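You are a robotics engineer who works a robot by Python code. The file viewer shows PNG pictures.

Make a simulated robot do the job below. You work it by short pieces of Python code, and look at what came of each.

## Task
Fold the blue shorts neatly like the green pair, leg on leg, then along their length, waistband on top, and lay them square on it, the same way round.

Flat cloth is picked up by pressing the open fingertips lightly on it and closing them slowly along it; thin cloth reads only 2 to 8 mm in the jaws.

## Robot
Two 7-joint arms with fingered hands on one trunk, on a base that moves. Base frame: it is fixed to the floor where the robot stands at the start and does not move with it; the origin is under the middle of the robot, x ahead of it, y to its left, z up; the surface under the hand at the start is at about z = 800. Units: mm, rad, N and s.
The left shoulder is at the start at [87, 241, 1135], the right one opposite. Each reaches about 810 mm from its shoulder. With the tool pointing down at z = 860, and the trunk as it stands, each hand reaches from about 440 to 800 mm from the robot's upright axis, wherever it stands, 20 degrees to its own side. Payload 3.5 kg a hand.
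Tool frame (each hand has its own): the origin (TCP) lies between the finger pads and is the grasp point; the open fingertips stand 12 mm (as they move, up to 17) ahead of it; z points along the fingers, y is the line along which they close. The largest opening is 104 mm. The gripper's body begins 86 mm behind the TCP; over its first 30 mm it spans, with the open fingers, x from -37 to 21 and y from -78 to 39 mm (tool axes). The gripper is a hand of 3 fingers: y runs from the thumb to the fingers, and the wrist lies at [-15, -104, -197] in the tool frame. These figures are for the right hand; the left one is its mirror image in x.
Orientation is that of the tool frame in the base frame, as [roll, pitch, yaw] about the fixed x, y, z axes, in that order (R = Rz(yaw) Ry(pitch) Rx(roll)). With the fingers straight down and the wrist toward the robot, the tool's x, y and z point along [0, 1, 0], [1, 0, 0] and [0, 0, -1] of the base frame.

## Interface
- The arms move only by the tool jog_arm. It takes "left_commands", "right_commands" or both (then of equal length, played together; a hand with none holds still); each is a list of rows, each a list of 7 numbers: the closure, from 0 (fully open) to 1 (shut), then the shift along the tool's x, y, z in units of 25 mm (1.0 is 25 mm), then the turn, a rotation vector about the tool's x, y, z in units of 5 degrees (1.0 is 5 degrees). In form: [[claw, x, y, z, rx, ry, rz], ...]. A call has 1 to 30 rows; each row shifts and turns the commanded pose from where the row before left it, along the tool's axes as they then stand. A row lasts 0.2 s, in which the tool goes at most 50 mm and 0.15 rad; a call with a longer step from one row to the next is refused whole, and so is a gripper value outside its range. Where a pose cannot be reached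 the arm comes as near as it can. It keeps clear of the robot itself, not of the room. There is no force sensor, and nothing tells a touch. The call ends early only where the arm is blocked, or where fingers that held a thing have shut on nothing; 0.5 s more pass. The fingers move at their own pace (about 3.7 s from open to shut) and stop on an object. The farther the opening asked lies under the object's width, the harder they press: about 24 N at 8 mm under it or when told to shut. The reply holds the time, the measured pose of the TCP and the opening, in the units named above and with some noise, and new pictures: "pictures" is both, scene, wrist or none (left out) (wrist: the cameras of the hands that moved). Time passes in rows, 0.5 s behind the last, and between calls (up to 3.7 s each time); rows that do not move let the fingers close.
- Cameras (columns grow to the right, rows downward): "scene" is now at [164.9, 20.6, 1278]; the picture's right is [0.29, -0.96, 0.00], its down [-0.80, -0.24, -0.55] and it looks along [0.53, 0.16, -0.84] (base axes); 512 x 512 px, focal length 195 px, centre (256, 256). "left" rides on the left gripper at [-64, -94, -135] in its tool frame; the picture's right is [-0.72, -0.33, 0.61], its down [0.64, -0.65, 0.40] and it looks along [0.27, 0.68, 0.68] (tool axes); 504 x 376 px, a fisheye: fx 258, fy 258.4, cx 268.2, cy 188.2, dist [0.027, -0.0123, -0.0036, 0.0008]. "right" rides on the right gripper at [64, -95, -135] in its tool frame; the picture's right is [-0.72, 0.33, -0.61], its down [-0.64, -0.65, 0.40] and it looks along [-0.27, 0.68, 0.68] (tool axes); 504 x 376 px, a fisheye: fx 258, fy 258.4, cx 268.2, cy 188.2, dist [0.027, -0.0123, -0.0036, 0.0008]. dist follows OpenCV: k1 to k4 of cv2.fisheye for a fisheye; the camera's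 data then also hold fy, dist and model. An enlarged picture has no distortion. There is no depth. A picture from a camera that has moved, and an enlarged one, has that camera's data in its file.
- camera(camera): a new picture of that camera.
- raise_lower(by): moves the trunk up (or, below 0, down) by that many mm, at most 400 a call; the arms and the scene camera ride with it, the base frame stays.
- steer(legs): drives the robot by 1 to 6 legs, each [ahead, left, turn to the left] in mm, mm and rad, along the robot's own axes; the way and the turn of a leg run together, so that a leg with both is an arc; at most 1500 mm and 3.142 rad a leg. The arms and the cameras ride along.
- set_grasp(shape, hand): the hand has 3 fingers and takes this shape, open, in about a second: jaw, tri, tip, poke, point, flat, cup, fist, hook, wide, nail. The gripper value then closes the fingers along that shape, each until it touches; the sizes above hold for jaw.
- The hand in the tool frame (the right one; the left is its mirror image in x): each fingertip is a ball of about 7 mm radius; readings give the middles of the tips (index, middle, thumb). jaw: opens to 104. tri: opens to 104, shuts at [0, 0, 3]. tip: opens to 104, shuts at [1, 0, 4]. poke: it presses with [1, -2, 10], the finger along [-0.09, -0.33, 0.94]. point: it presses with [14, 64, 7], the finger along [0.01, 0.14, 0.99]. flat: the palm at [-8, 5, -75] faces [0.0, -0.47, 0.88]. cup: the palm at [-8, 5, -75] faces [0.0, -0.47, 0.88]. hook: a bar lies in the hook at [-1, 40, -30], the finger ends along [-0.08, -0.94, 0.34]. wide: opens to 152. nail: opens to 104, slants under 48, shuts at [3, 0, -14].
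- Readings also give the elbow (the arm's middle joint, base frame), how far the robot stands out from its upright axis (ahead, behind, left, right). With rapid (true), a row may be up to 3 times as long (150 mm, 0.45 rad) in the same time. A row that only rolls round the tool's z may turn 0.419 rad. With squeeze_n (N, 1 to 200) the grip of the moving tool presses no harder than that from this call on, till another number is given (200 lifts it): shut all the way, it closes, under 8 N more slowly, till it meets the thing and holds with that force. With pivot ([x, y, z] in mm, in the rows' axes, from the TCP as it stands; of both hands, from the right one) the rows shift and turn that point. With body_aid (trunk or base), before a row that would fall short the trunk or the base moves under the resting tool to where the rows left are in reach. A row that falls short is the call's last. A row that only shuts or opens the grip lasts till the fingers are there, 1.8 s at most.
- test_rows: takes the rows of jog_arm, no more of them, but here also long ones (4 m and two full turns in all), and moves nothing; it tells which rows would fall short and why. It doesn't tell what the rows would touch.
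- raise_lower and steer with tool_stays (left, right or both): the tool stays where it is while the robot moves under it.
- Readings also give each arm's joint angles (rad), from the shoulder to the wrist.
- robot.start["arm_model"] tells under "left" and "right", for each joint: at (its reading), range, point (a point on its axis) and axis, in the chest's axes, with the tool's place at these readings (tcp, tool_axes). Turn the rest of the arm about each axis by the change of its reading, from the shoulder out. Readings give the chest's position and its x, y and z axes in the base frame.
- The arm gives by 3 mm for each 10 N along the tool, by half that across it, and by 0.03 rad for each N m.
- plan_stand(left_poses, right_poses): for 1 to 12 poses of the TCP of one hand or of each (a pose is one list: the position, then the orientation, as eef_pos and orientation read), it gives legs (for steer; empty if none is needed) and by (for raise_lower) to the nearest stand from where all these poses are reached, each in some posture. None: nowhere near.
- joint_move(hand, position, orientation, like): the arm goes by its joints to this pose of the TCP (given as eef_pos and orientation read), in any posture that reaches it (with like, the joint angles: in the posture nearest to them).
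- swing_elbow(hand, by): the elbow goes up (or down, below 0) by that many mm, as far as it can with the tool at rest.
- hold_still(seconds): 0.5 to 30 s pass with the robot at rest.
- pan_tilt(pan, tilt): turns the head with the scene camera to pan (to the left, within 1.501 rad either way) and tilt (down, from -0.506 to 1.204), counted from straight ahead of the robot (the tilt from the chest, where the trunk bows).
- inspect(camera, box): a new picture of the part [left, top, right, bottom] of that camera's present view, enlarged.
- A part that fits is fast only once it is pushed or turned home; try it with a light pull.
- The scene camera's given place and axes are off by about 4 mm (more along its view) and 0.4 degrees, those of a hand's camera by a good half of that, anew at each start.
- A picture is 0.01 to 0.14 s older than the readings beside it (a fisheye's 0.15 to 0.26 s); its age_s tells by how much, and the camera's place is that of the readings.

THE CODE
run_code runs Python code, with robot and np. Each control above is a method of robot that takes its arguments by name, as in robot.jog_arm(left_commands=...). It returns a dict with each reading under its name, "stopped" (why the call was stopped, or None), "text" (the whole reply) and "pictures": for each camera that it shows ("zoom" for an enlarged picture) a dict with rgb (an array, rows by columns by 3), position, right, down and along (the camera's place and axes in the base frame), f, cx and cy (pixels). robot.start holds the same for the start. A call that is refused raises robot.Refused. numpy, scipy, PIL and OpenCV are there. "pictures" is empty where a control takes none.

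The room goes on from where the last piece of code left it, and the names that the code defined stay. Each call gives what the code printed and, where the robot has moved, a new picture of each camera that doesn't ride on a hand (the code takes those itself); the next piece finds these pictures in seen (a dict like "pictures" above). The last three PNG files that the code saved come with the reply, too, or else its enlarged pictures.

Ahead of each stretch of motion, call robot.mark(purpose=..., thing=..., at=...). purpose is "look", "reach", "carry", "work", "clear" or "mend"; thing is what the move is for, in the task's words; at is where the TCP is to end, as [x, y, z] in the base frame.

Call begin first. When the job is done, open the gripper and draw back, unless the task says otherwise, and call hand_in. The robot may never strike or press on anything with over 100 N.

Request:
begin()

```text
The code runs in /workdir/runs/start0.
t: 0.0
left_eef_pos: [424.7, 288.9, 1070.4]
left_orientation: [3.14, 0.0, 1.569]
left_grip_width: 103.7
left_shape: jaw
left_fingertips: [[-5.7, 58.2, 3.0], [11.2, 59.1, 4.3], [-0.2, -59.6, 2.0]]
left_joint angles: [1.47, 1.213, -0.665, 2.358, 1.367, -1.772, 0.984]
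left_elbow: [211.0, 517.0, 1122.0]
right_eef_pos: [465.7, -80.2, 1052.0]
right_orientation: [-3.14, 0.0, 1.571]
right_grip_width: 103.5
right_shape: jaw
right_fingertips: [[5.6, 58.1, 3.7], [-11.4, 58.6, 4.3], [0.0, -58.9, 2.3]]
right_joint angles: [2.002, 0.541, -1.41, 2.135, 1.251, -1.707, 1.545]
right_elbow: [351.0, -372.0, 1206.0]
trunk travel left (down, up): [-233.0, 521.0]
robot x, y, heading: [-2.3, -0.9, 0.004]
stands out: [540.0, 240.0, 590.0, 430.0]
chest position: [67.4, 0.0, 1139.2]
chest axes: [[0.9823, 0.0, -0.1871], [0.0, 1.0, 0.0], [0.1871, 0.0, 0.9823]]
head pan, tilt: [0.293, 0.99]
at 0 s; pictures: scene
```

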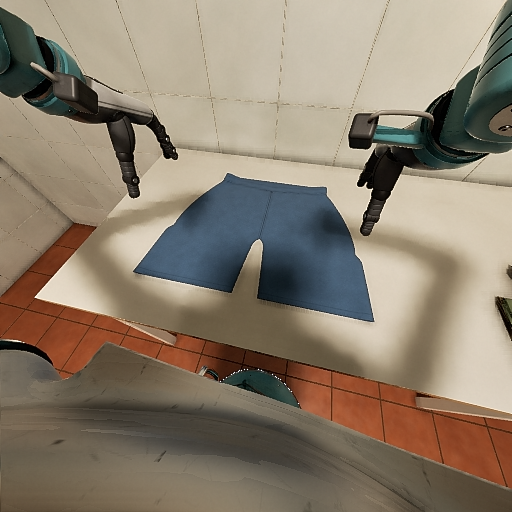

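```python
import json
from PIL import Image
print(robot.start.keys())
print(robot.start['text'])
print(robot.start['arm_model'])
p=robot.start['pictures']
for k,v in p.items():
    print(k,{a:b for a,b in v.items() if a!='rgb'})
r=robot.inspect(camera='scene',box=[120,130,400,350])
print(r['text'])
r=robot.camera(camera='right'); Image.fromarray(r['pictures']['right']['rgb']).save('r.png')
print({a:b for a,b in r['pictures']['right'].items() if a!='rgb'})
r=robot.camera(camera='left'); Image.fromarray(r['pictures']['left']['rgb']).save('l.png')
```

```text
dict_keys(['stopped', 'text', 't', 'left_eef_pos', 'left_orientation', 'left_grip_width', 'left_shape', 'left_fingertips', 'left_joint angles', 'left_elbow', 'right_eef_pos', 'right_orientation', 'right_grip_width', 'right_shape', 'right_fingertips', 'right_joint angles', 'right_elbow', 'trunk travel left (down, up)', 'robot x, y, heading', 'stands out', 'chest position', 'chest axes', 'head pan, tilt', 'pictures', 'arm_model'])
t: 0.0
left_eef_pos: [424.7, 288.9, 1070.4]
left_orientation: [3.14, 0.0, 1.569]
left_grip_width: 103.7
left_shape: jaw
left_fingertips: [[-5.7, 58.2, 3.0], [11.2, 59.1, 4.3], [-0.2, -59.6, 2.0]]
left_joint angles: [1.47, 1.213, -0.665, 2.358, 1.367, -1.772, 0.984]
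left_elbow: [211.0, 517.0, 1122.0]
right_eef_pos: [465.7, -80.2, 1052.0]
right_orientation: [-3.14, 0.0, 1.571]
right_grip_width: 103.5
right_shape: jaw
right_fingertips: [[5.6, 58.1, 3.7], [-11.4, 58.6, 4.3], [0.0, -58.9, 2.3]]
right_joint angles: [2.002, 0.541, -1.41, 2.135, 1.251, -1.707, 1.545]
right_elbow: [351.0, -372.0, 1206.0]
trunk travel left (down, up): [-233.0, 521.0]
robot x, y, heading: [-2.3, -0.9, 0.004]
stands out: [540.0, 240.0, 590.0, 430.0]
chest position: [67.4, 0.0, 1139.2]
chest axes: [[0.9823, 0.0, -0.1871], [0.0, 1.0, 0.0], [0.1871, 0.0, 0.9823]]
head pan, tilt: [0.293, 0.99]
{'left': {'at': [1.46939, 1.21353, -0.66567, 2.35864, 1.36712, -1.77116, 0.98437], 'range': [[-1.15192, 2.96706], [-0.40143, 2.56563], [-2.56563, 2.56563], [0.03491, 2.51327], [-2.86234, 2.86234], [-2.00713, 2.00713], [-3.00197, 3.00197]], 'point': [[20.0, 173.5, 0.0], [20.0, 240.5, 0.0], [51.5, 325.3, -3.2], [143.7, 516.9, 10.1], [183.3, 458.7, 71.9], [224.1, 304.2, 173.3], [264.9, 304.1, 136.4]], 'axis': [[0.0, -1.0, 0.0], [0.1012, 0.0, 0.9949], [-0.3479, -0.9369, 0.0354], [0.6706, -0.275, -0.6889], [-0.2155, 0.8164, -0.5357], [-0.5595, -0.5529, -0.6175], [-0.7414, 0.0009, 0.671]], 'slides': [False, False, False, False, False, False, False], 'tcp': [363.8, 288.9, -0.7], 'tool_axes': [[0.0011, 1.0, -0.0001], [0.9821, -0.0011, 0.1883], [0.1883, -0.0003, -0.9821]]}, 'right': {'at': [2.00154, 0.54088, -1.41023, 2.13506, 1.25105, -1.70728, 1.54462], 'range': [[-1.15192, 2.96706], [-0.40143, 2.56563], [-2.56563, 2.56563], [0.03491, 2.51327], [-2.86234, 2.86234], [-2.00713, 2.00713], [-3.00197, 3.00197]], 'point': [[20.0, -173.5, 0.0], [20.0, -240.5, 0.0], [90.5, -287.1, 32.4], [266.3, -371.5, 118.2], [283.9, -282.8, 142.3], [268.2, -95.3, 163.2], [308.9, -95.3, 126.2]], 'axis':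 [[0.0, -1.0, 0.0], [0.4175, 0.0, -0.9087], [0.7789, -0.5149, 0.3579], [-0.487, -0.1371, 0.8626], [-0.0828, 0.9904, 0.1107], [0.6724, -0.0265, 0.7397], [0.74, -0.0003, -0.6726]], 'slides': [False, False, False, False, False, False, False], 'tcp': [407.6, -80.2, -11.1], 'tool_axes': [[0.0004, 1.0, 0.0], [0.9825, -0.0004, 0.1862], [0.1862, 0.0, -0.9825]]}}
scene {'position': array([ 164.9,   20.6, 1278. ]), 'right': array([ 0.2894, -0.9572,  0.    ]), 'down': array([-0.7996, -0.2417, -0.5497]), 'along': array([ 0.5262,  0.1591, -0.8353]), 'f': 194.7, 'cx': 256.0, 'cy': 256.0, 'age_s': 0.046}
right {'position': array([ 371.5,  -15.7, 1187.1]), 'right': array([ 0.3264, -0.7196,  0.613 ]), 'down': array([-0.654 , -0.6401, -0.4033]), 'along': array([ 0.6825, -0.2692, -0.6795]), 'f': 258.0, 'cx': 268.2, 'cy': 188.2, 'fy': 258.4, 'dist': array([ 0.027 , -0.0123, -0.0036,  0.0008]), 'model': 'fisheye', 'age_s': 0.194}
left {'position': array([ 329.7,  225. , 1204.6]), 'right': array([-0.3268, -0.719 , -0.6133]), 'down': array([-0.6516,  0.6415, -0.4049]), 'along': array([ 0.6846,  0.2673, -0.6782]), 'f': 258.0, 'cx': 268.2, 'cy': 188.2, 'fy': 258.4, 'dist': array([ 0.027 , -0.0123, -0.0036,  0.0008]), 'model': 'fisheye', 'age_s': 0.208}
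1.83 times; it has an f, cx and cy of its own
{'position': array([ 371.5,  -15.7, 1187.1]), 'right': array([ 0.3264, -0.7196,  0.613 ]), 'down': array([-0.654 , -0.6401, -0.4033]), 'along': array([ 0.6825, -0.2692, -0.6795]), 'f': 258.0, 'cx': 268.2, 'cy': 188.2, 'fy': 258.4, 'dist': array([ 0.027 , -0.0123, -0.0036,  0.0008]), 'model': 'fisheye', 'age_s': 0.194}
at 0 s; pictures: r.png, l.png
```

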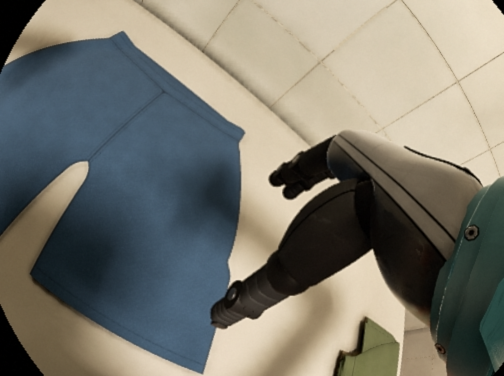

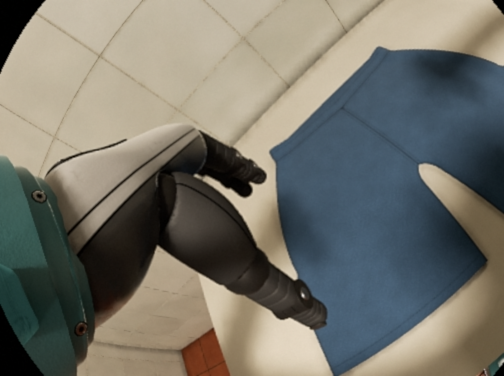

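```python
S0=robot.camera(camera='scene')['pictures']['scene']
Z0=robot.inspect(camera='scene',box=[115,110,395,390])['pictures']['zoom']
Image.fromarray(Z0['rgb']).save('z0.png')
R0=robot.camera(camera='right')['pictures']['right']
L0=robot.camera(camera='left')['pictures']['left']
robot.mark(purpose='look',thing='green pair',at=[465.7,-80.2,1052.0])
r=robot.pan_tilt(pan=-0.55,tilt=0.95)
print(r['text'])
S1=r['pictures']['scene']
```

```text
t: 1.6
left_eef_pos: [424.7, 288.9, 1070.4]
left_orientation: [3.14, 0.0, 1.569]
left_grip_width: 103.7
left_shape: jaw
left_fingertips: [[-5.7, 58.2, 3.0], [11.2, 59.1, 4.3], [-0.2, -59.6, 2.0]]
left_joint angles: [1.47, 1.213, -0.665, 2.358, 1.367, -1.772, 0.984]
left_elbow: [211.0, 517.0, 1122.0]
right_eef_pos: [465.7, -80.2, 1052.0]
right_orientation: [-3.14, 0.0, 1.571]
right_grip_width: 103.5
right_shape: jaw
right_fingertips: [[5.6, 58.1, 3.7], [-11.4, 58.6, 4.3], [0.0, -58.9, 2.3]]
right_joint angles: [2.002, 0.541, -1.41, 2.135, 1.251, -1.707, 1.545]
right_elbow: [351.0, -372.0, 1206.0]
trunk travel left (down, up): [-233.0, 521.0]
robot x, y, heading: [-2.3, -0.9, 0.004]
stands out: [540.0, 240.0, 590.0, 430.0]
chest position: [67.4, 0.0, 1139.2]
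chest axes: [[0.9823, 0.0, -0.1871], [0.0, 1.0, 0.0], [0.1871, 0.0, 0.9823]]
head pan, tilt: [-0.55, 0.948]
at 2 s; pictures: scene, z0.png
```

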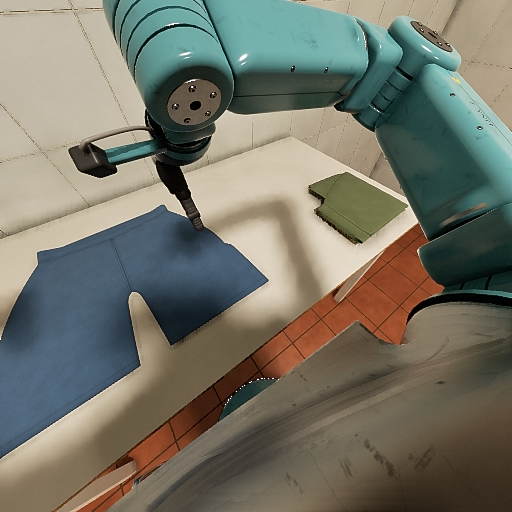

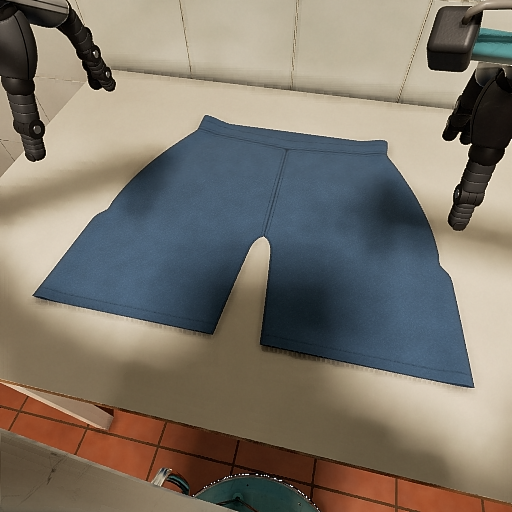

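```python
import cv2
def proj(c,P):
    P=np.asarray(P,float); d=P-c['position']
    x=d@c['right']; y=d@c['down']; z=d@c['along']
    if c.get('model')=='fisheye':
        r=np.hypot(x,y); th=np.arctan2(r,z); k=c['dist']
        td=th*(1+k[0]*th**2+k[1]*th**4+k[2]*th**6+k[3]*th**8)
        s=td/np.maximum(r,1e-9)
        return np.stack([c['cx']+c['f']*x*s,c['cy']+c['fy']*y*s],-1)
    z=np.where(z<1e-3,1e-3,z)
    return np.stack([c['cx']+c['f']*x/z,c['cy']+c['f']*y/z],-1)
def ray(c,u,v):
    if c.get('model')=='fisheye':
        a=(u-c['cx'])/c['f']; b=(v-c['cy'])/c['fy']; td=np.hypot(a,b); k=c['dist']; th=td
        for _ in range(20): th=td/(1+k[0]*th**2+k[1]*th**4+k[2]*th**6+k[3]*th**8)
        s=np.sin(th)/max(td,1e-9); d=a*s*c['right']+b*s*c['down']+np.cos(th)*c['along']
    else:
        d=(u-c['cx'])/c['f']*c['right']+(v-c['cy'])/c['f']*c['down']+c['along']
    return d/np.linalg.norm(d)
def onz(c,u,v,z=800):
    d=ray(c,u,v); return c['position']+d*(z-c['position'][2])/d[2]
def tri(obs):
    A=np.zeros((3,3));b=np.zeros(3)
    for c,u,v in obs:
        d=ray(c,u,v);M=np.eye(3)-np.outer(d,d);A+=M;b+=M@c['position']
    P=np.linalg.solve(A,b)
    return P,[np.linalg.norm(np.cross(P-c['position'],ray(c,u,v))) for c,u,v in obs]
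def top(c,xr=(200,900),yr=(-900,600),z=800,s=1.0,grid=100):
    xs=np.arange(xr[1],xr[0],-1/s); ys=np.arange(yr[1],yr[0],-1/s)
    X,Y=np.meshgrid(xs,ys,indexing='ij')
    uv=proj(c,np.stack([X,Y,np.full_like(X,z)],-1)).astype(np.float32)
    im=cv2.remap(np.ascontiguousarray(c['rgb']),uv[...,0]-0.5,uv[...,1]-0.5,cv2.INTER_CUBIC)
    if grid:
        ov=im.copy()
        for x in range(int(np.ceil(xr[0]/grid))*grid,xr[1]+1,grid):
            r=int(round((xr[1]-x)*s)); cv2.line(ov,(0,r),(im.shape[1],r),(255,255,0),1); cv2.putText(im,str(x),(2,r-2),0,0.4,(255,0,0),1); cv2.putText(ov,str(x),(2,r-2),0,0.4,(255,0,0),1)
        for y in range(int(np.ceil(yr[0]/grid))*grid,yr[1]+1,grid):
            q=int(round((yr[1]-y)*s)); cv2.line(ov,(q,0),(q,im.shape[0]),(255,255,0),1); cv2.putText(im,str(y),(q+2,12),0,0.4,(255,0,0),1); cv2.putText(ov,str(y),(q+2,12),0,0.4,(255,0,0),1)
        im=cv2.addWeighted(im,0.7,ov,0.3,0)
    return im
def save(im,n): Image.fromarray(im).save(n)
G1=robot.inspect(camera='scene',box=[295,150,415,270])['pictures']['zoom']
save(G1['rgb'],'g1.png')
save(top(S0,s=0.7),'t0.png'); save(top(S1,s=0.7),'t1.png')
```

```text
at 2 s; pictures: g1.png, t0.png, t1.png
```

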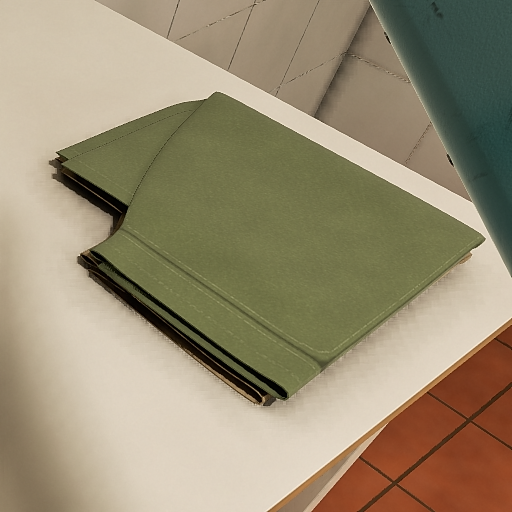

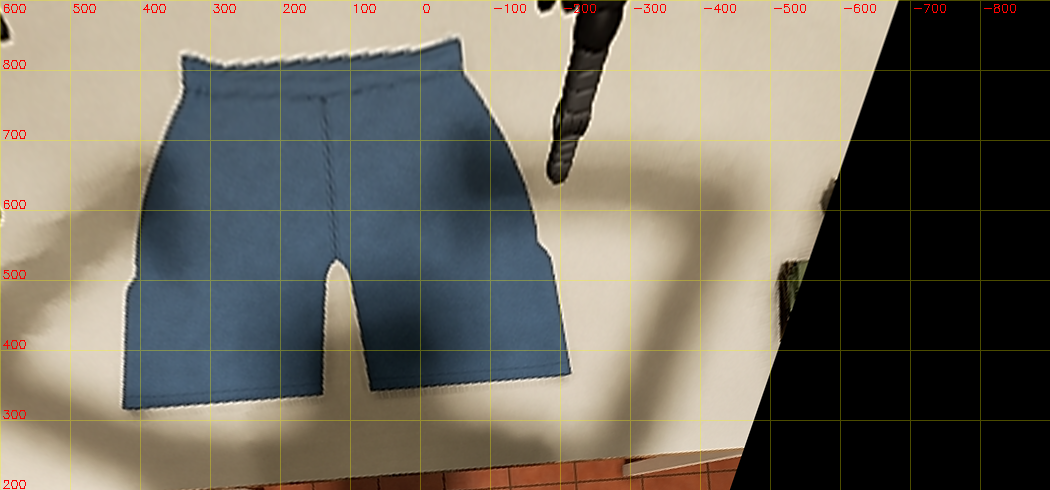

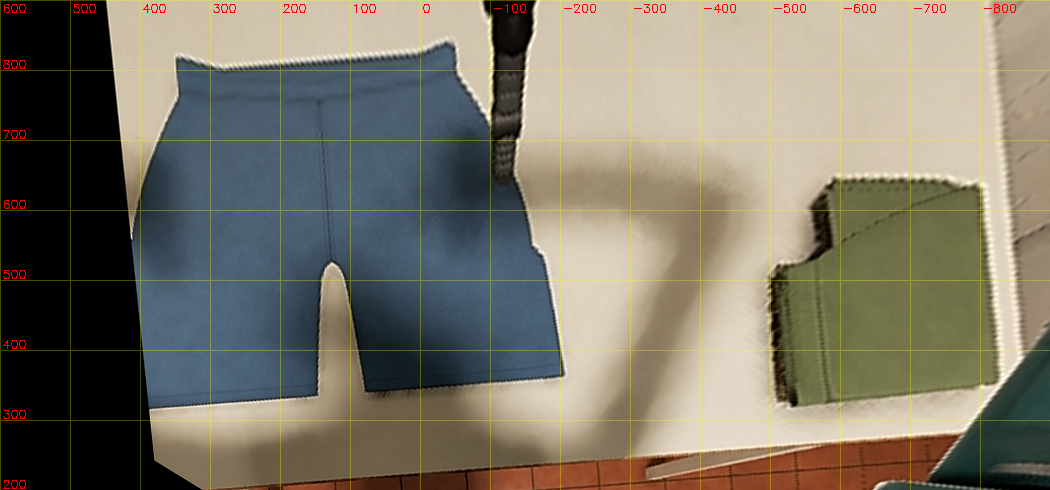

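```python
print({a:b for a,b in S1.items() if a!='rgb'})
Ga=robot.inspect(camera='scene',box=[300,168,380,248])['pictures']['zoom']
save(cv2.resize(Ga['rgb'],None,fx=2,fy=2,interpolation=cv2.INTER_CUBIC),'ga.png')
save(top(G1,xr=(250,700),yr=(-880,-430),z=810,s=2,grid=50),'gt.png')
GR=robot.inspect(camera='right',box=[320,296,420,376])['pictures']['zoom']
save(GR['rgb'],'gr.png')
```

```text
{'position': array([ 159.6,  -38.4, 1281. ]), 'right': array([-0.5224, -0.8527,  0.    ]), 'down': array([-0.6927,  0.4243, -0.5832]), 'along': array([ 0.4973, -0.3047, -0.8123]), 'f': 194.7, 'cx': 256.0, 'cy': 256.0, 'age_s': 0.034}
at 2 s; pictures: ga.png, gt.png, gr.png
```

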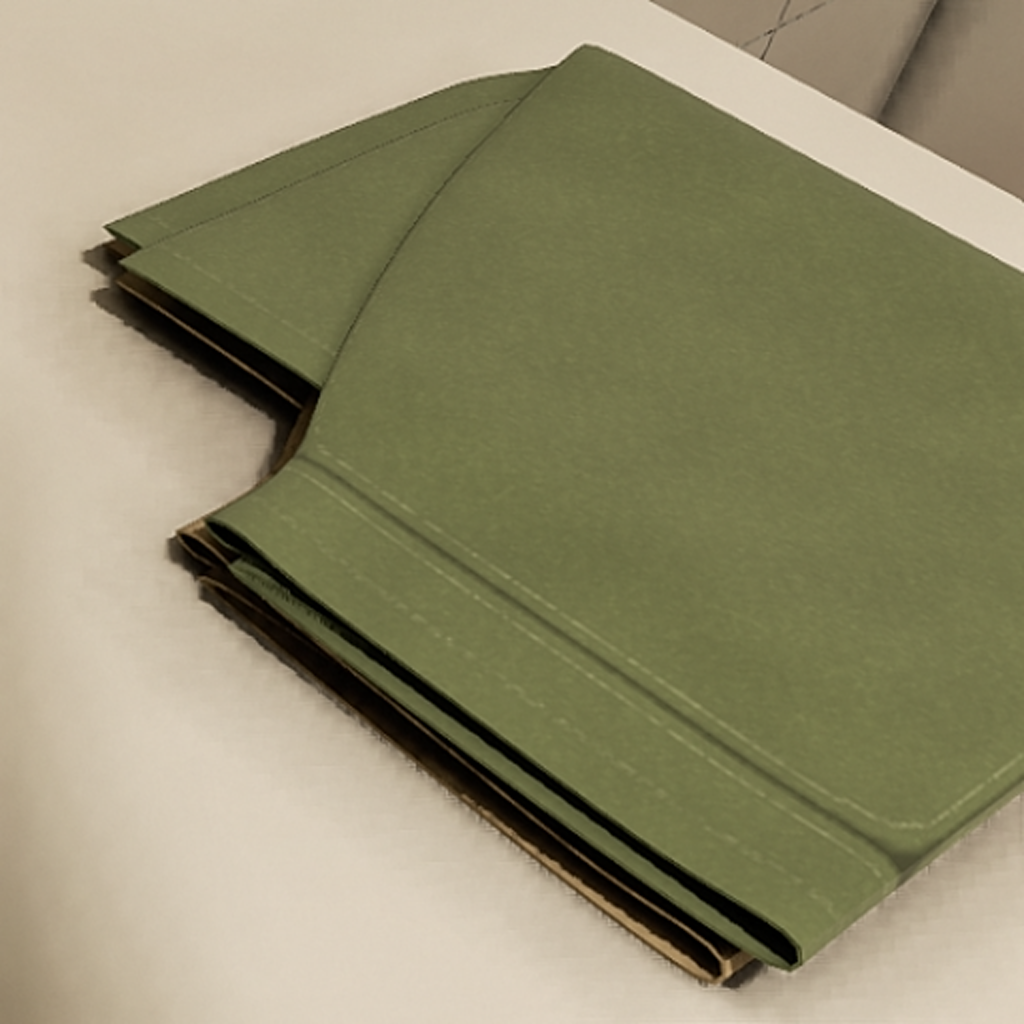

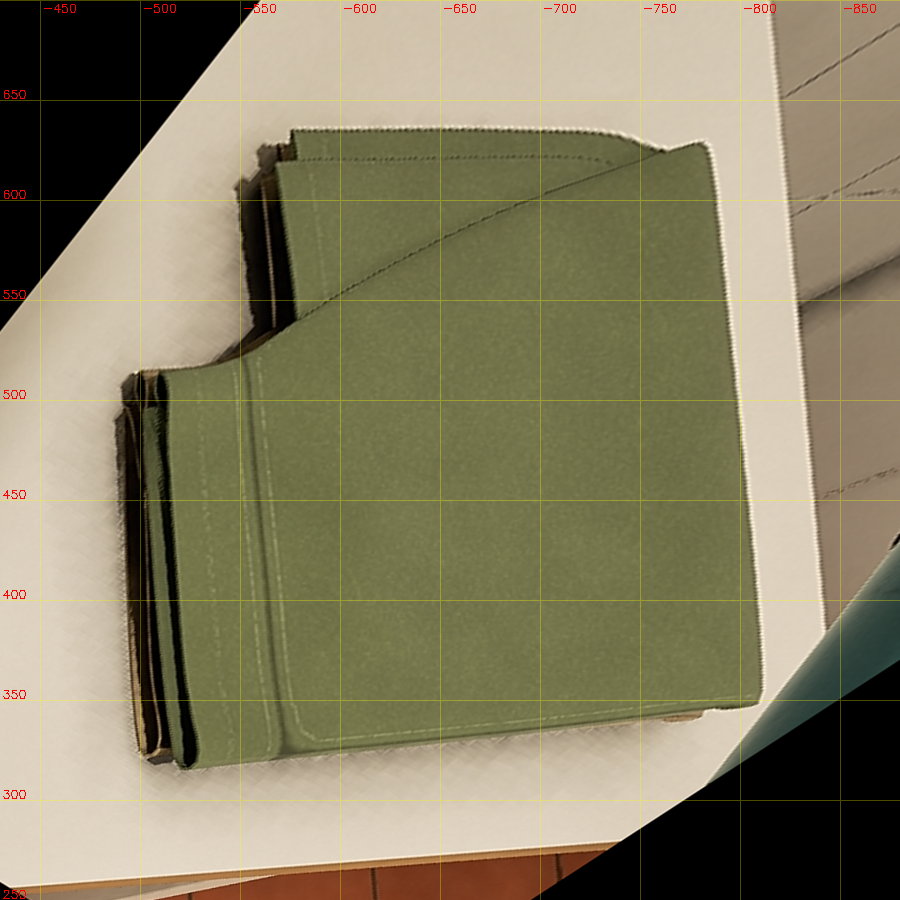

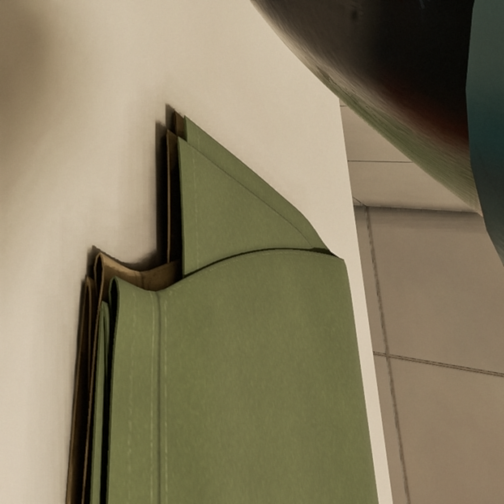

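```python
def bluemask(im):
    f=im.astype(float)
    return ((f[...,2]-f[...,0])>6)&(f[...,2]>f[...,1]+2)
RZ=robot.inspect(camera='right',box=[0,10,290,376])['pictures']['zoom']
LZ=robot.inspect(camera='left',box=[240,20,504,376])['pictures']['zoom']
xr=(280,880);yr=(-260,480)
for z in (785,790,795,800,805,810,815):
    ms=[bluemask(top(c,xr,yr,z,1,0)) for c in (Z0,R0,L0)]
    out=[]
    for i,j,sl in ((0,1,np.s_[:,300:]),(0,2,np.s_[:,:400]),(1,2,np.s_[:,250:450])):
        out.append(int((ms[i][sl]^ms[j][sl]).sum()))
    print(z,out)
save(top(Z0,xr,yr,803,1.4,50),'a.png');save(top(R0,xr,yr,803,1.4,50),'b.png');save(top(L0,xr,yr,803,1.4,50),'c.png')
```

```text
785 [8064, 10088, 11439]
790 [8353, 9391, 10442]
795 [8672, 9463, 9479]
800 [9049, 10336, 8537]
805 [9513, 11572, 7665]
810 [10265, 13108, 8519]
815 [11183, 14816, 9619]
at 2 s; pictures: a.png, b.png, c.png
```

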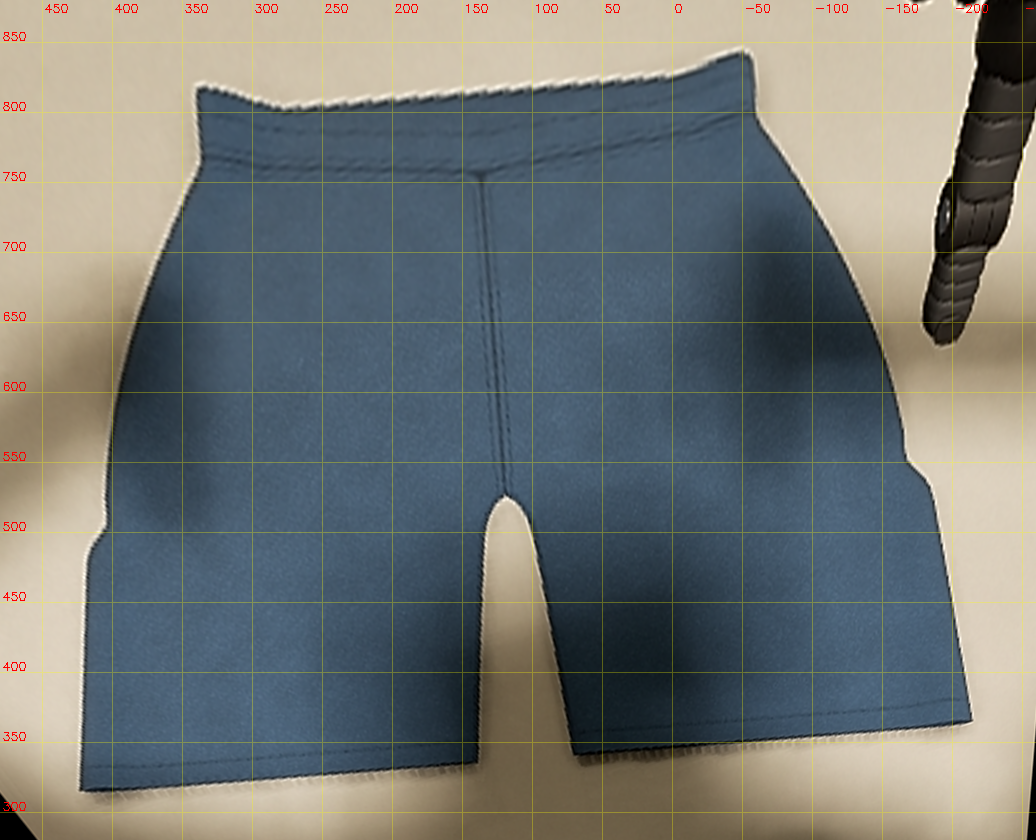

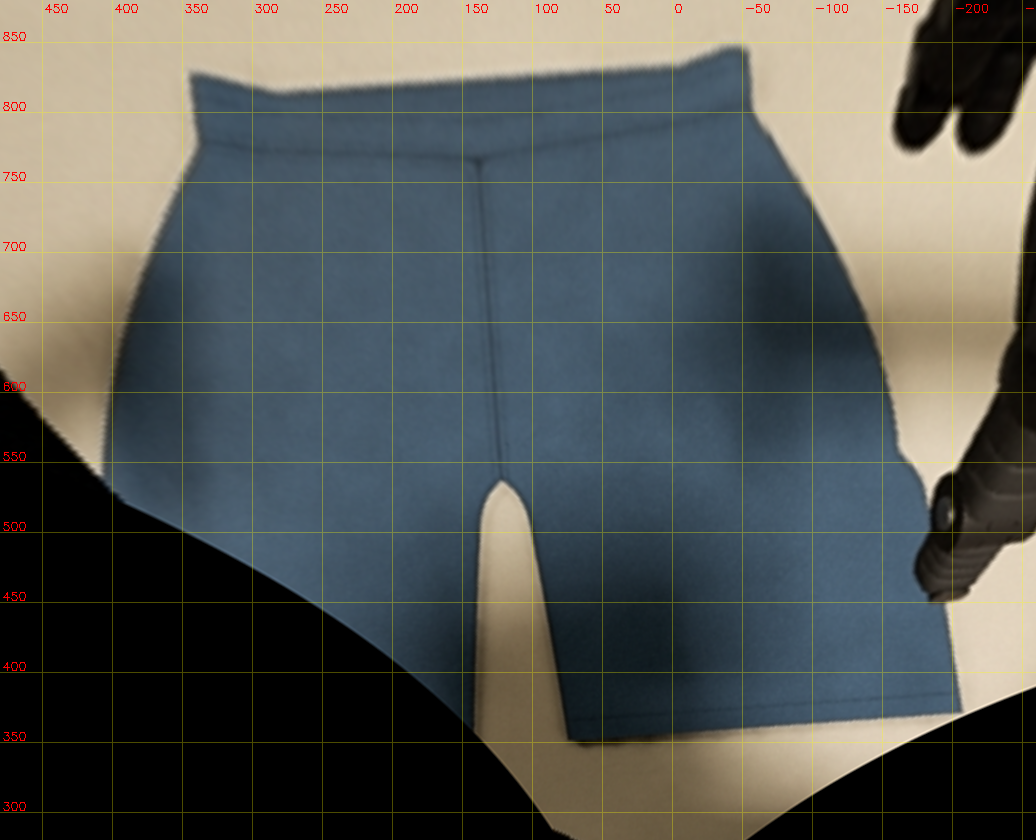

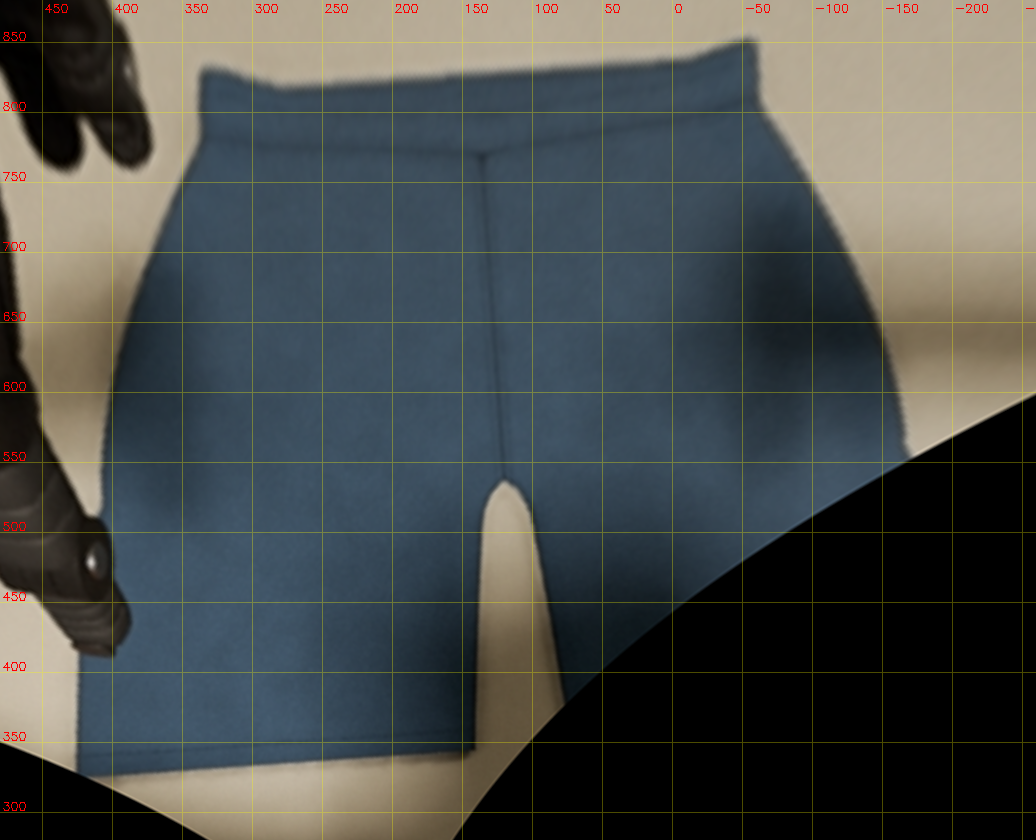

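```python
from scipy.spatial.transform import Rotation as Rot
from scipy.optimize import least_squares
AM=robot.start['arm_model']
def fk_chest(h,q):
    m=AM[h]; R=np.eye(3); t=np.zeros(3); pts=[];axs=[]
    for i in range(7):
        a=np.array(m['axis'][i]);a=a/np.linalg.norm(a);p=np.array(m['point'][i])
        pts.append(R@p+t);axs.append(R@a)
        Ri=Rot.from_rotvec(a*(q[i]-m['at'][i])).as_matrix()
        t=R@(p-Ri@p)+t; R=R@Ri
    T=np.array(m['tool_axes']).T
    return R@np.array(m['tcp'])+t,R@T,np.array(pts),np.array(axs)
st=robot.start
def chest(st): return np.array(st['chest position']),np.array(st['chest axes']).T
def fk(h,q,ch):
    p,R,pts,axs=fk_chest(h,q); return ch[1]@p+ch[0],ch[1]@R,pts@ch[1].T+ch[0],axs@ch[1].T
for h in ('left','right'):
    p,R,pts,_=fk(h,st[h+'_joint angles'],chest(st)); print(p,R.round(3),pts.round(0))
def Rdown(yaw_deg,tilt_x=0,tilt_y=0):
    # tool y (thumb->fingers) heads along yaw; tilt about tool x then tool y
    R0_=np.array([[0,1,0],[1,0,0],[0,0,-1.]])
    return Rot.from_euler('z',yaw_deg,degrees=True).as_matrix()@R0_@Rot.from_euler('XY',[tilt_x,tilt_y],degrees=True).as_matrix()
def pose(p,R): return [float(x) for x in p]+[float(x) for x in Rot.from_matrix(R).as_euler('xyz')]
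for name,lp,rp in [
 ('L far yaw0',[pose([825,-35,812],Rdown(0)),pose([805,320,815],Rdown(0))],[pose([395,-185,812],Rdown(0)),pose([350,400,815],Rdown(0))]),
 ('R far yaw0',[pose([395,-185,812],Rdown(0)),pose([350,400,815],Rdown(0))],[pose([825,-35,812],Rdown(0)),pose([805,320,815],Rdown(0))]),
 ('L far yaw-86',[pose([825,-35,812],Rdown(-86)),pose([805,320,815],Rdown(-86))],[pose([395,-185,812],Rdown(94)),pose([350,400,815],Rdown(94))]),
 ('L only',[pose([825,-35,812],Rdown(0)),pose([805,320,815],Rdown(0))],None),
 ('L only -86',[pose([825,-35,812],Rdown(-86)),pose([805,320,815],Rdown(-86))],None),
 ('R only near 94',None,[pose([395,-185,812],Rdown(94)),pose([350,400,815],Rdown(94))]),
 ]:
    kw={}
    if lp: kw['left_poses']=lp
    if rp: kw['right_poses']=rp
    try: print(name,robot.plan_stand(**kw)['text'])
    except Exception as e: print(name,'ERR',e)
```

```text
[ 424.76988733  288.99984106 1070.83383235] [[ 0.001  1.     0.002]
 [ 1.    -0.001 -0.   ]
 [-0.     0.002 -1.   ]] [[  87.  174. 1135.]
 [  87.  240. 1135.]
 [ 117.  325. 1126.]
 [ 211.  517. 1122.]
 [ 261.  459. 1176.]
 [ 320.  304. 1268.]
 [ 353.  304. 1224.]]
[ 465.7964549   -80.13634476 1052.30632171] [[ 0.001  1.    -0.   ]
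 [ 1.    -0.001  0.001]
 [ 0.001 -0.    -1.   ]] [[  87. -174. 1135.]
 [  87. -240. 1135.]
 [ 162. -287. 1154.]
 [ 351. -372. 1206.]
 [ 373. -283. 1226.]
 [ 361.  -95. 1250.]
 [ 394.  -95. 1206.]]
L far yaw0 legs: None
by: None
R far yaw0 legs: None
by: None
L far yaw-86 legs: None
by: None
L only legs: [[75.0, 75.0, 0.0], [0.0, 0.0, -1.047]]
by: 0.0
L only -86 legs: [[75.0, 150.0, 0.0], [0.0, 0.0, -1.047]]
by: 0.0
R only near 94 legs: [[75.0, 150.0, 0.0]]
by: 0.0
at 2 s; pictures: scene
```

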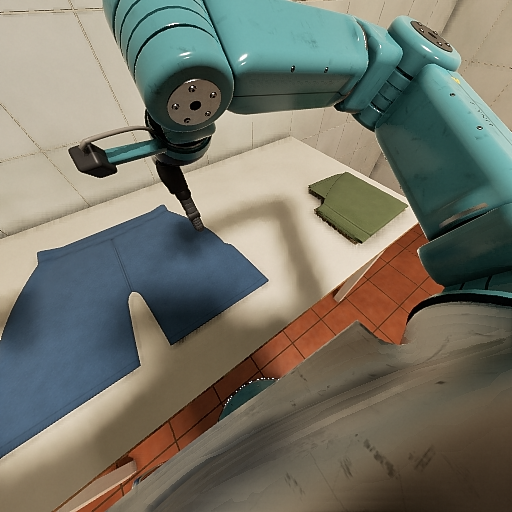

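```python
print('table corners S0',[onz(S0,*p,800).round() for p in [(35,297),(162,151),(512,417)]])
print('table S1',[onz(S1,*p,800).round() for p in [(292,137),(417,222),(0,506)]])
print('floor',[onz(S0,*p,0).round() for p in [(72,223),(0,297),(97,227),(175,340),(417,403)]], onz(S1,337,299,0).round())
print('base',[onz(S0,*p,250).round() for p in [(255,369),(222,380),(300,405),(205,372)]])
# pile
pts={'waist side top':((207/2,523/2),(115,279)),'fold far top':((587/2,45/2),(345,262)),'hem upper':((120/2,263/2),(177,137)),'hem lower':((104/2,228/2),(185,117)),'brown waist':((177/2,534/2),(97,253))}
for k,(a,b) in pts.items():
    P,e=tri([(Ga,*a),(GR,*b)]); print(k,P.round(),np.round(e,1))
for x in (900,1000,1100):
    print(x,robot.plan_stand(left_poses=[pose([x,240,812],Rdown(0))])['text'].replace('\n',' '))
save(cv2.resize(S0['rgb'],None,fx=2,fy=2,interpolation=cv2.INTER_CUBIC),'s0.png')
a=robot.inspect(camera='scene',box=[90,270,230,410])['pictures']['zoom']; save(a['rgb'],'a.png')
a=robot.inspect(camera='right',box=[10,230,130,350])['pictures']['zoom']; save(a['rgb'],'b.png')
```

```text
table corners S0 [array([180., 621., 800.]), array([890., 687., 800.]), array([ 256., -461.,  800.])]
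table S1 [array([1029., -800.,  800.]), array([ 286., -772.,  800.]), array([250., 381., 800.])]
floor [array([ 833., 1923.,    0.]), array([ 134., 1857.,    0.]), array([ 859., 1677.,    0.]), array([237., 560.,   0.]), array([ 330., -812.,    0.])] [ 332. -808.    0.]
base [array([219.,  42., 250.]), array([136., 170., 250.]), array([ 148., -178.,  250.]), array([142., 256., 250.])]
waist side top [ 514. -511.  810.] [1.4 1.4]
fold far top [ 621. -769.  818.] [0.3 0.3]
hem upper [ 621. -571.  808.] [0.9 0.9]
hem lower [ 638. -579.  808.] [1.3 1.3]
brown waist [ 529. -518.  791.] [0.6 0.6]
900 legs: [[75.0, 150.0, 0.0], [0.0, 0.0, -1.047]] by: 0.0
1000 legs: [[525.0, 750.0, 0.0], [0.0, 0.0, -1.571]] by: 0.0
1100 legs: [[600.0, 750.0, 0.0], [0.0, 0.0, -1.571]] by: 0.0
at 2 s; pictures: scene, s0.png, a.png, b.png
```

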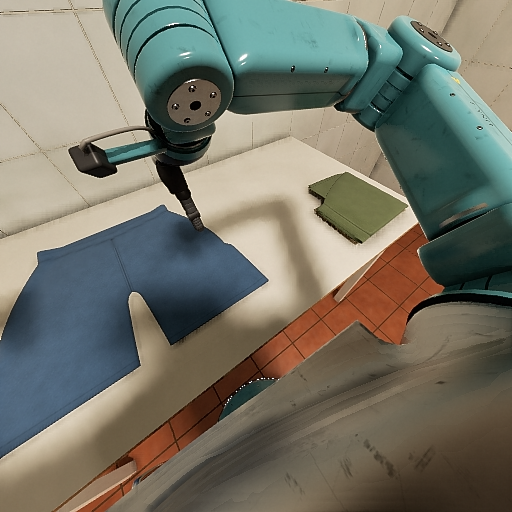

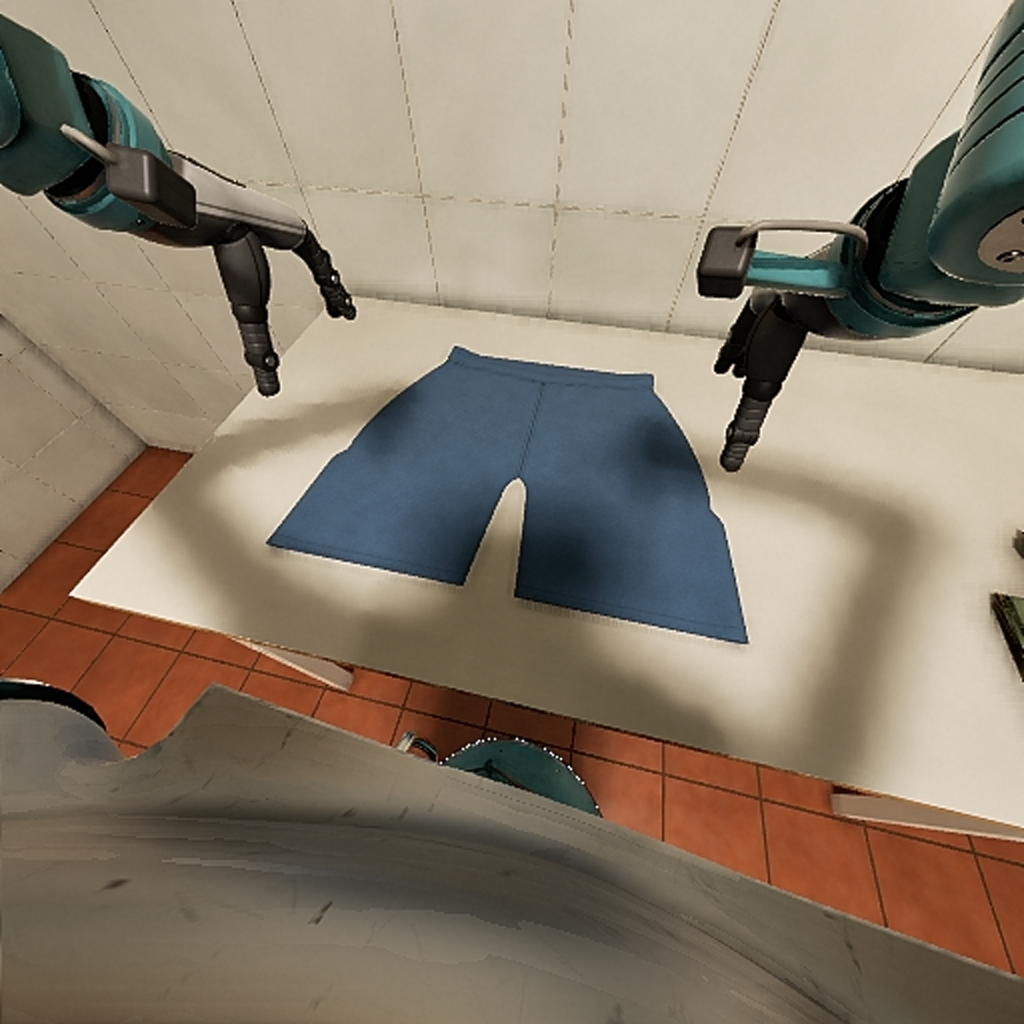

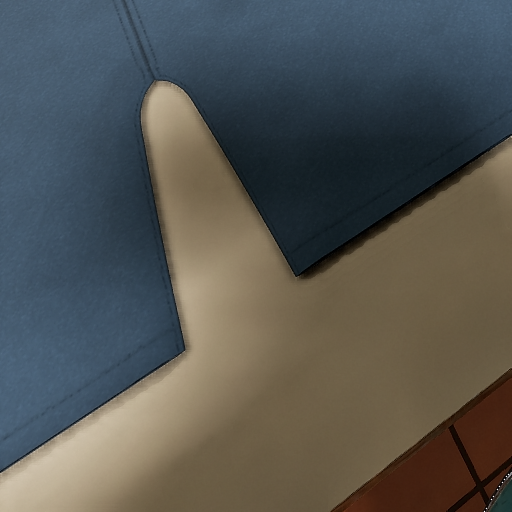

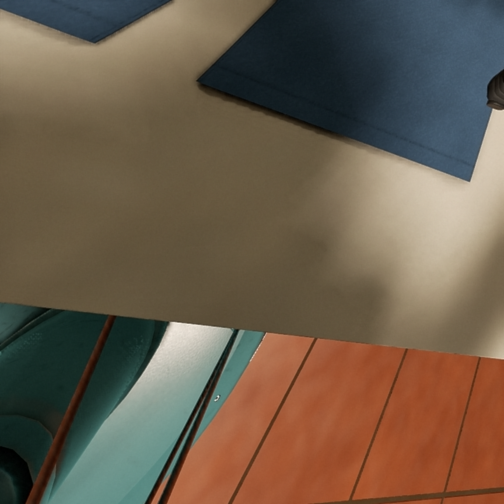

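```python
from scipy.spatial.transform import Slerp
TA=np.radians(4.2)
RT=Rot.from_euler('z',TA).as_matrix()
def W(u,v,z): return RT@np.array([u,v,z],float)
def UV(p): return RT.T@np.asarray(p,float)
def RD(yaw,tx=0,ty=0): return Rdown(yaw+4.2,tx,ty)
def Rz(a): return Rot.from_euler('z',a).as_matrix()
last=r
def upd(res):
    global last
    if 'left_eef_pos' in res: last=res
    return res
last=robot.start
def cur(h,res=None):
    res=res or last
    return np.array(res[h+'_eef_pos'],float),Rot.from_euler('xyz',res[h+'_orientation']).as_matrix()
def base(res=None): return np.array((res or last)['robot x, y, heading'],float)
def rows_from(p0,R0_,seq):
    rows=[];p=p0;R=R0_
    for (pn,Rn,c) in seq:
        d=R.T@(pn-p)/25; w=Rot.from_matrix(R.T@Rn).as_rotvec()/np.radians(5)
        rows.append([float(np.clip(c,0,1))]+[float(x) for x in d]+[float(x) for x in w]); p,R=pn,Rn
    return rows
def to_now(b,p,R):
    # pose (p,R) as seen from stand b, expressed for the present stand
    n=base(); Q=Rz(n[2]-b[2])
    return Q@(p-np.array([b[0],b[1],0]))+np.array([n[0],n[1],0]),Q@R
def stand(u,v,phi):
    p=W(u,v,0); return np.array([p[0],p[1],np.radians(phi)+TA])
def test(L=None,R=None):
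    kw={}
    if L: kw['left_commands']=rows_from(*cur('left'),[(p,Rr,0) for p,Rr in L])
    if R: kw['right_commands']=rows_from(*cur('right'),[(p,Rr,0) for p,Rr in R])
    return robot.test_rows(**kw)
print(RD(-90,25).round(2))
for phi in (-45,-60,-70):
  for v in (150,250,350):
    b=stand(80,v,phi)
    L=[to_now(b,W(810,-95,900),RD(-90)),to_now(b,W(810,-95,810),RD(-90))]
    R=[to_now(b,W(388,-205,900),RD(-90)),to_now(b,W(388,-205,810),RD(-90))]
    print(phi,v,test(L,R)['text'].replace('\n',' | '))
```

```text
[[ 1.    0.07 -0.03]
 [ 0.07 -0.9   0.42]
 [ 0.   -0.42 -0.91]]
-45 150 every row is in reach | left fingertips at the last pose, as now bent (base frame): [[723.0, 300.0, 807.0], [735.0, 311.0, 806.0], [644.0, 386.0, 808.0]] | right fingertips at the last pose, as now bent (base frame): [[512.0, -69.0, 807.0], [501.0, -82.0, 806.0], [425.0, 9.0, 808.0]]
-45 250 left hand would fall short: row 1, 2 (row 1: the arm is stretched; short by 34.0 mm and 0.07 rad; the last pose is in reach with the trunk moved by -200.0 mm; with body_aid the robot looks for a place from which the rows are in reach) | left fingertips at the last pose, as now bent (base frame): [[794.0, 229.0, 807.0], [806.0, 241.0, 806.0], [715.0, 316.0, 808.0]] | right fingertips at the last pose, as now bent (base frame): [[583.0, -139.0, 807.0], [572.0, -152.0, 806.0], [496.0, -61.0, 808.0]]
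-45 350 left hand would fall short: row 1, 2 (row 1: the arm is stretched; short by 93.0 mm and 0.157 rad; no clear posture reaches the last pose from here; it does with the base 100.0 mm ahead and 0.0 to the left and the trunk moved by -150.0; with body_aid the robot looks for a place from which the rows are in reach) | left fingertips at the last pose, as now bent (base frame): [[865.0, 159.0, 807.0], [877.0, 170.0, 806.0], [786.0, 246.0, 808.0]] | right fingertips at the last pose, as now bent (base frame): [[654.0, -210.0, 807.0], [643.0, -223.0, 806.0], [567.0, -132.0, 808.0]]
-60 150 every row is in reach | left fingertips at the last pose, as now bent (base frame): [[620.0, 477.0, 807.0], [629.0, 491.0, 806.0], [521.0, 540.0, 808.0]] | right fingertips at the last pose, as now bent (base frame): [[512.0, 67.0, 807.0], [505.0, 51.0, 806.0], [408.0, 119.0, 808.0]]
-60 250 every row is in reach | left fingertips at the last pose, as now bent (base frame): [[707.0, 428.0, 807.0], [716.0, 442.0, 806.0], [608.0, 491.0, 808.0]] | right fingertips at the last pose, as now bent (base frame): [[599.0, 17.0, 807.0], [591.0, 2.0, 806.0], [495.0, 70.0, 808.0]]
-60 350 left hand would fall short: row 1, 2 (row 1: the arm is stretched; short by 41.0 mm and 0.052 rad; the last pose is in reach with the trunk moved by -150.0 mm; with body_aid the robot looks for a place from which the rows are in reach) | left fingertips at the last pose, as now bent (base frame): [[794.0, 378.0, 807.0], [803.0, 392.0, 806.0], [695.0, 441.0, 808.0]] | right fingertips at the last pose, as now bent (base frame): [[686.0, -33.0, 807.0], [678.0, -48.0, 806.0], [581.0, 20.0, 808.0]]
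-70 150 right hand would fall short: row 1, 2 (row 1: joint 2 at its end (1 is at the shoulder); short by 5.0 mm and 0.0 rad; no clear posture reaches the last pose from here; it does with the base 71.0 mm ahead and 71.0 to the left; it does with the tool turned by [0.087, 0.244, 0.0] rad about the base axes; with body_aid the robot looks for a place from which the rows are in reach) | left fingertips at the last pose, as now bent (base frame): [[527.0, 578.0, 807.0], [534.0, 594.0, 806.0], [419.0, 623.0, 808.0]] | right fingertips at the last pose, as now bent (base frame): [[493.0, 155.0, 807.0], [488.0, 139.0, 806.0], [381.0, 189.0, 808.0]]
-70 250 every row is in reach | left fingertips at the last pose, as now bent (base frame): [[622.0, 544.0, 807.0], [628.0, 560.0, 806.0], [513.0, 589.0, 808.0]] | right fingertips at the last pose, as now bent (base frame): [[587.0, 121.0, 807.0], [582.0, 105.0, 806.0], [475.0, 155.0, 808.0]]
-70 350 left hand would fall short: row 1, 2 (row 1: the arm is stretched; short by 12.0 mm and 0.017 rad; the last pose is in reach with the trunk moved by -50.0 mm; with body_aid the robot looks for a place from which the rows are in reach) | right hand would fall short: row 2 (row 2: joint 2 at its end (1 is at the shoulder); short by 26.0 mm and 0.0 rad; the last pose is in reach with the trunk moved by -100.0 mm; with body_aid the robot looks for a place from which the rows are in reach) | left fingertips at the last pose, as now bent (base frame): [[716.0, 510.0, 807.0], [722.0, 526.0, 806.0], [608.0, 556.0, 808.0]] | right fingertips at the last pose, as now bent (base frame): [[681.0, 87.0, 807.0], [676.0, 71.0, 806.0], [569.0, 121.0, 808.0]]
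at 2 s; pictures: scene
```

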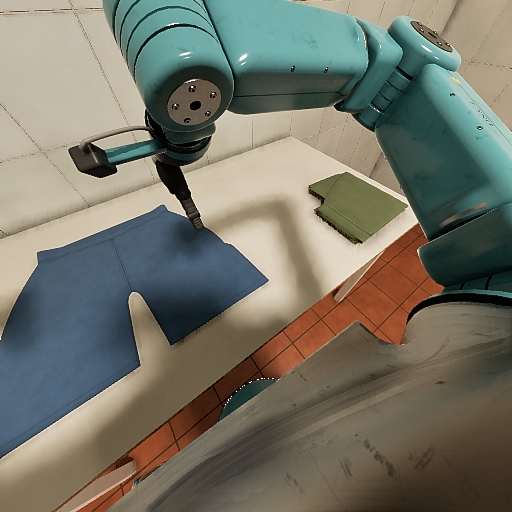

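```python
a=robot.inspect(camera='right',box=[0,270,130,376])['pictures']['zoom']; save(a['rgb'],'a.png'); BR=a
a=robot.inspect(camera='scene',box=[200,350,300,450])['pictures']['zoom']; save(a['rgb'],'b.png'); BS=a
a=robot.inspect(camera='left',box=[400,280,504,376])['pictures']['zoom']; save(a['rgb'],'c.png'); BL=a
```

```text
at 2 s; pictures: a.png, b.png, c.png
```

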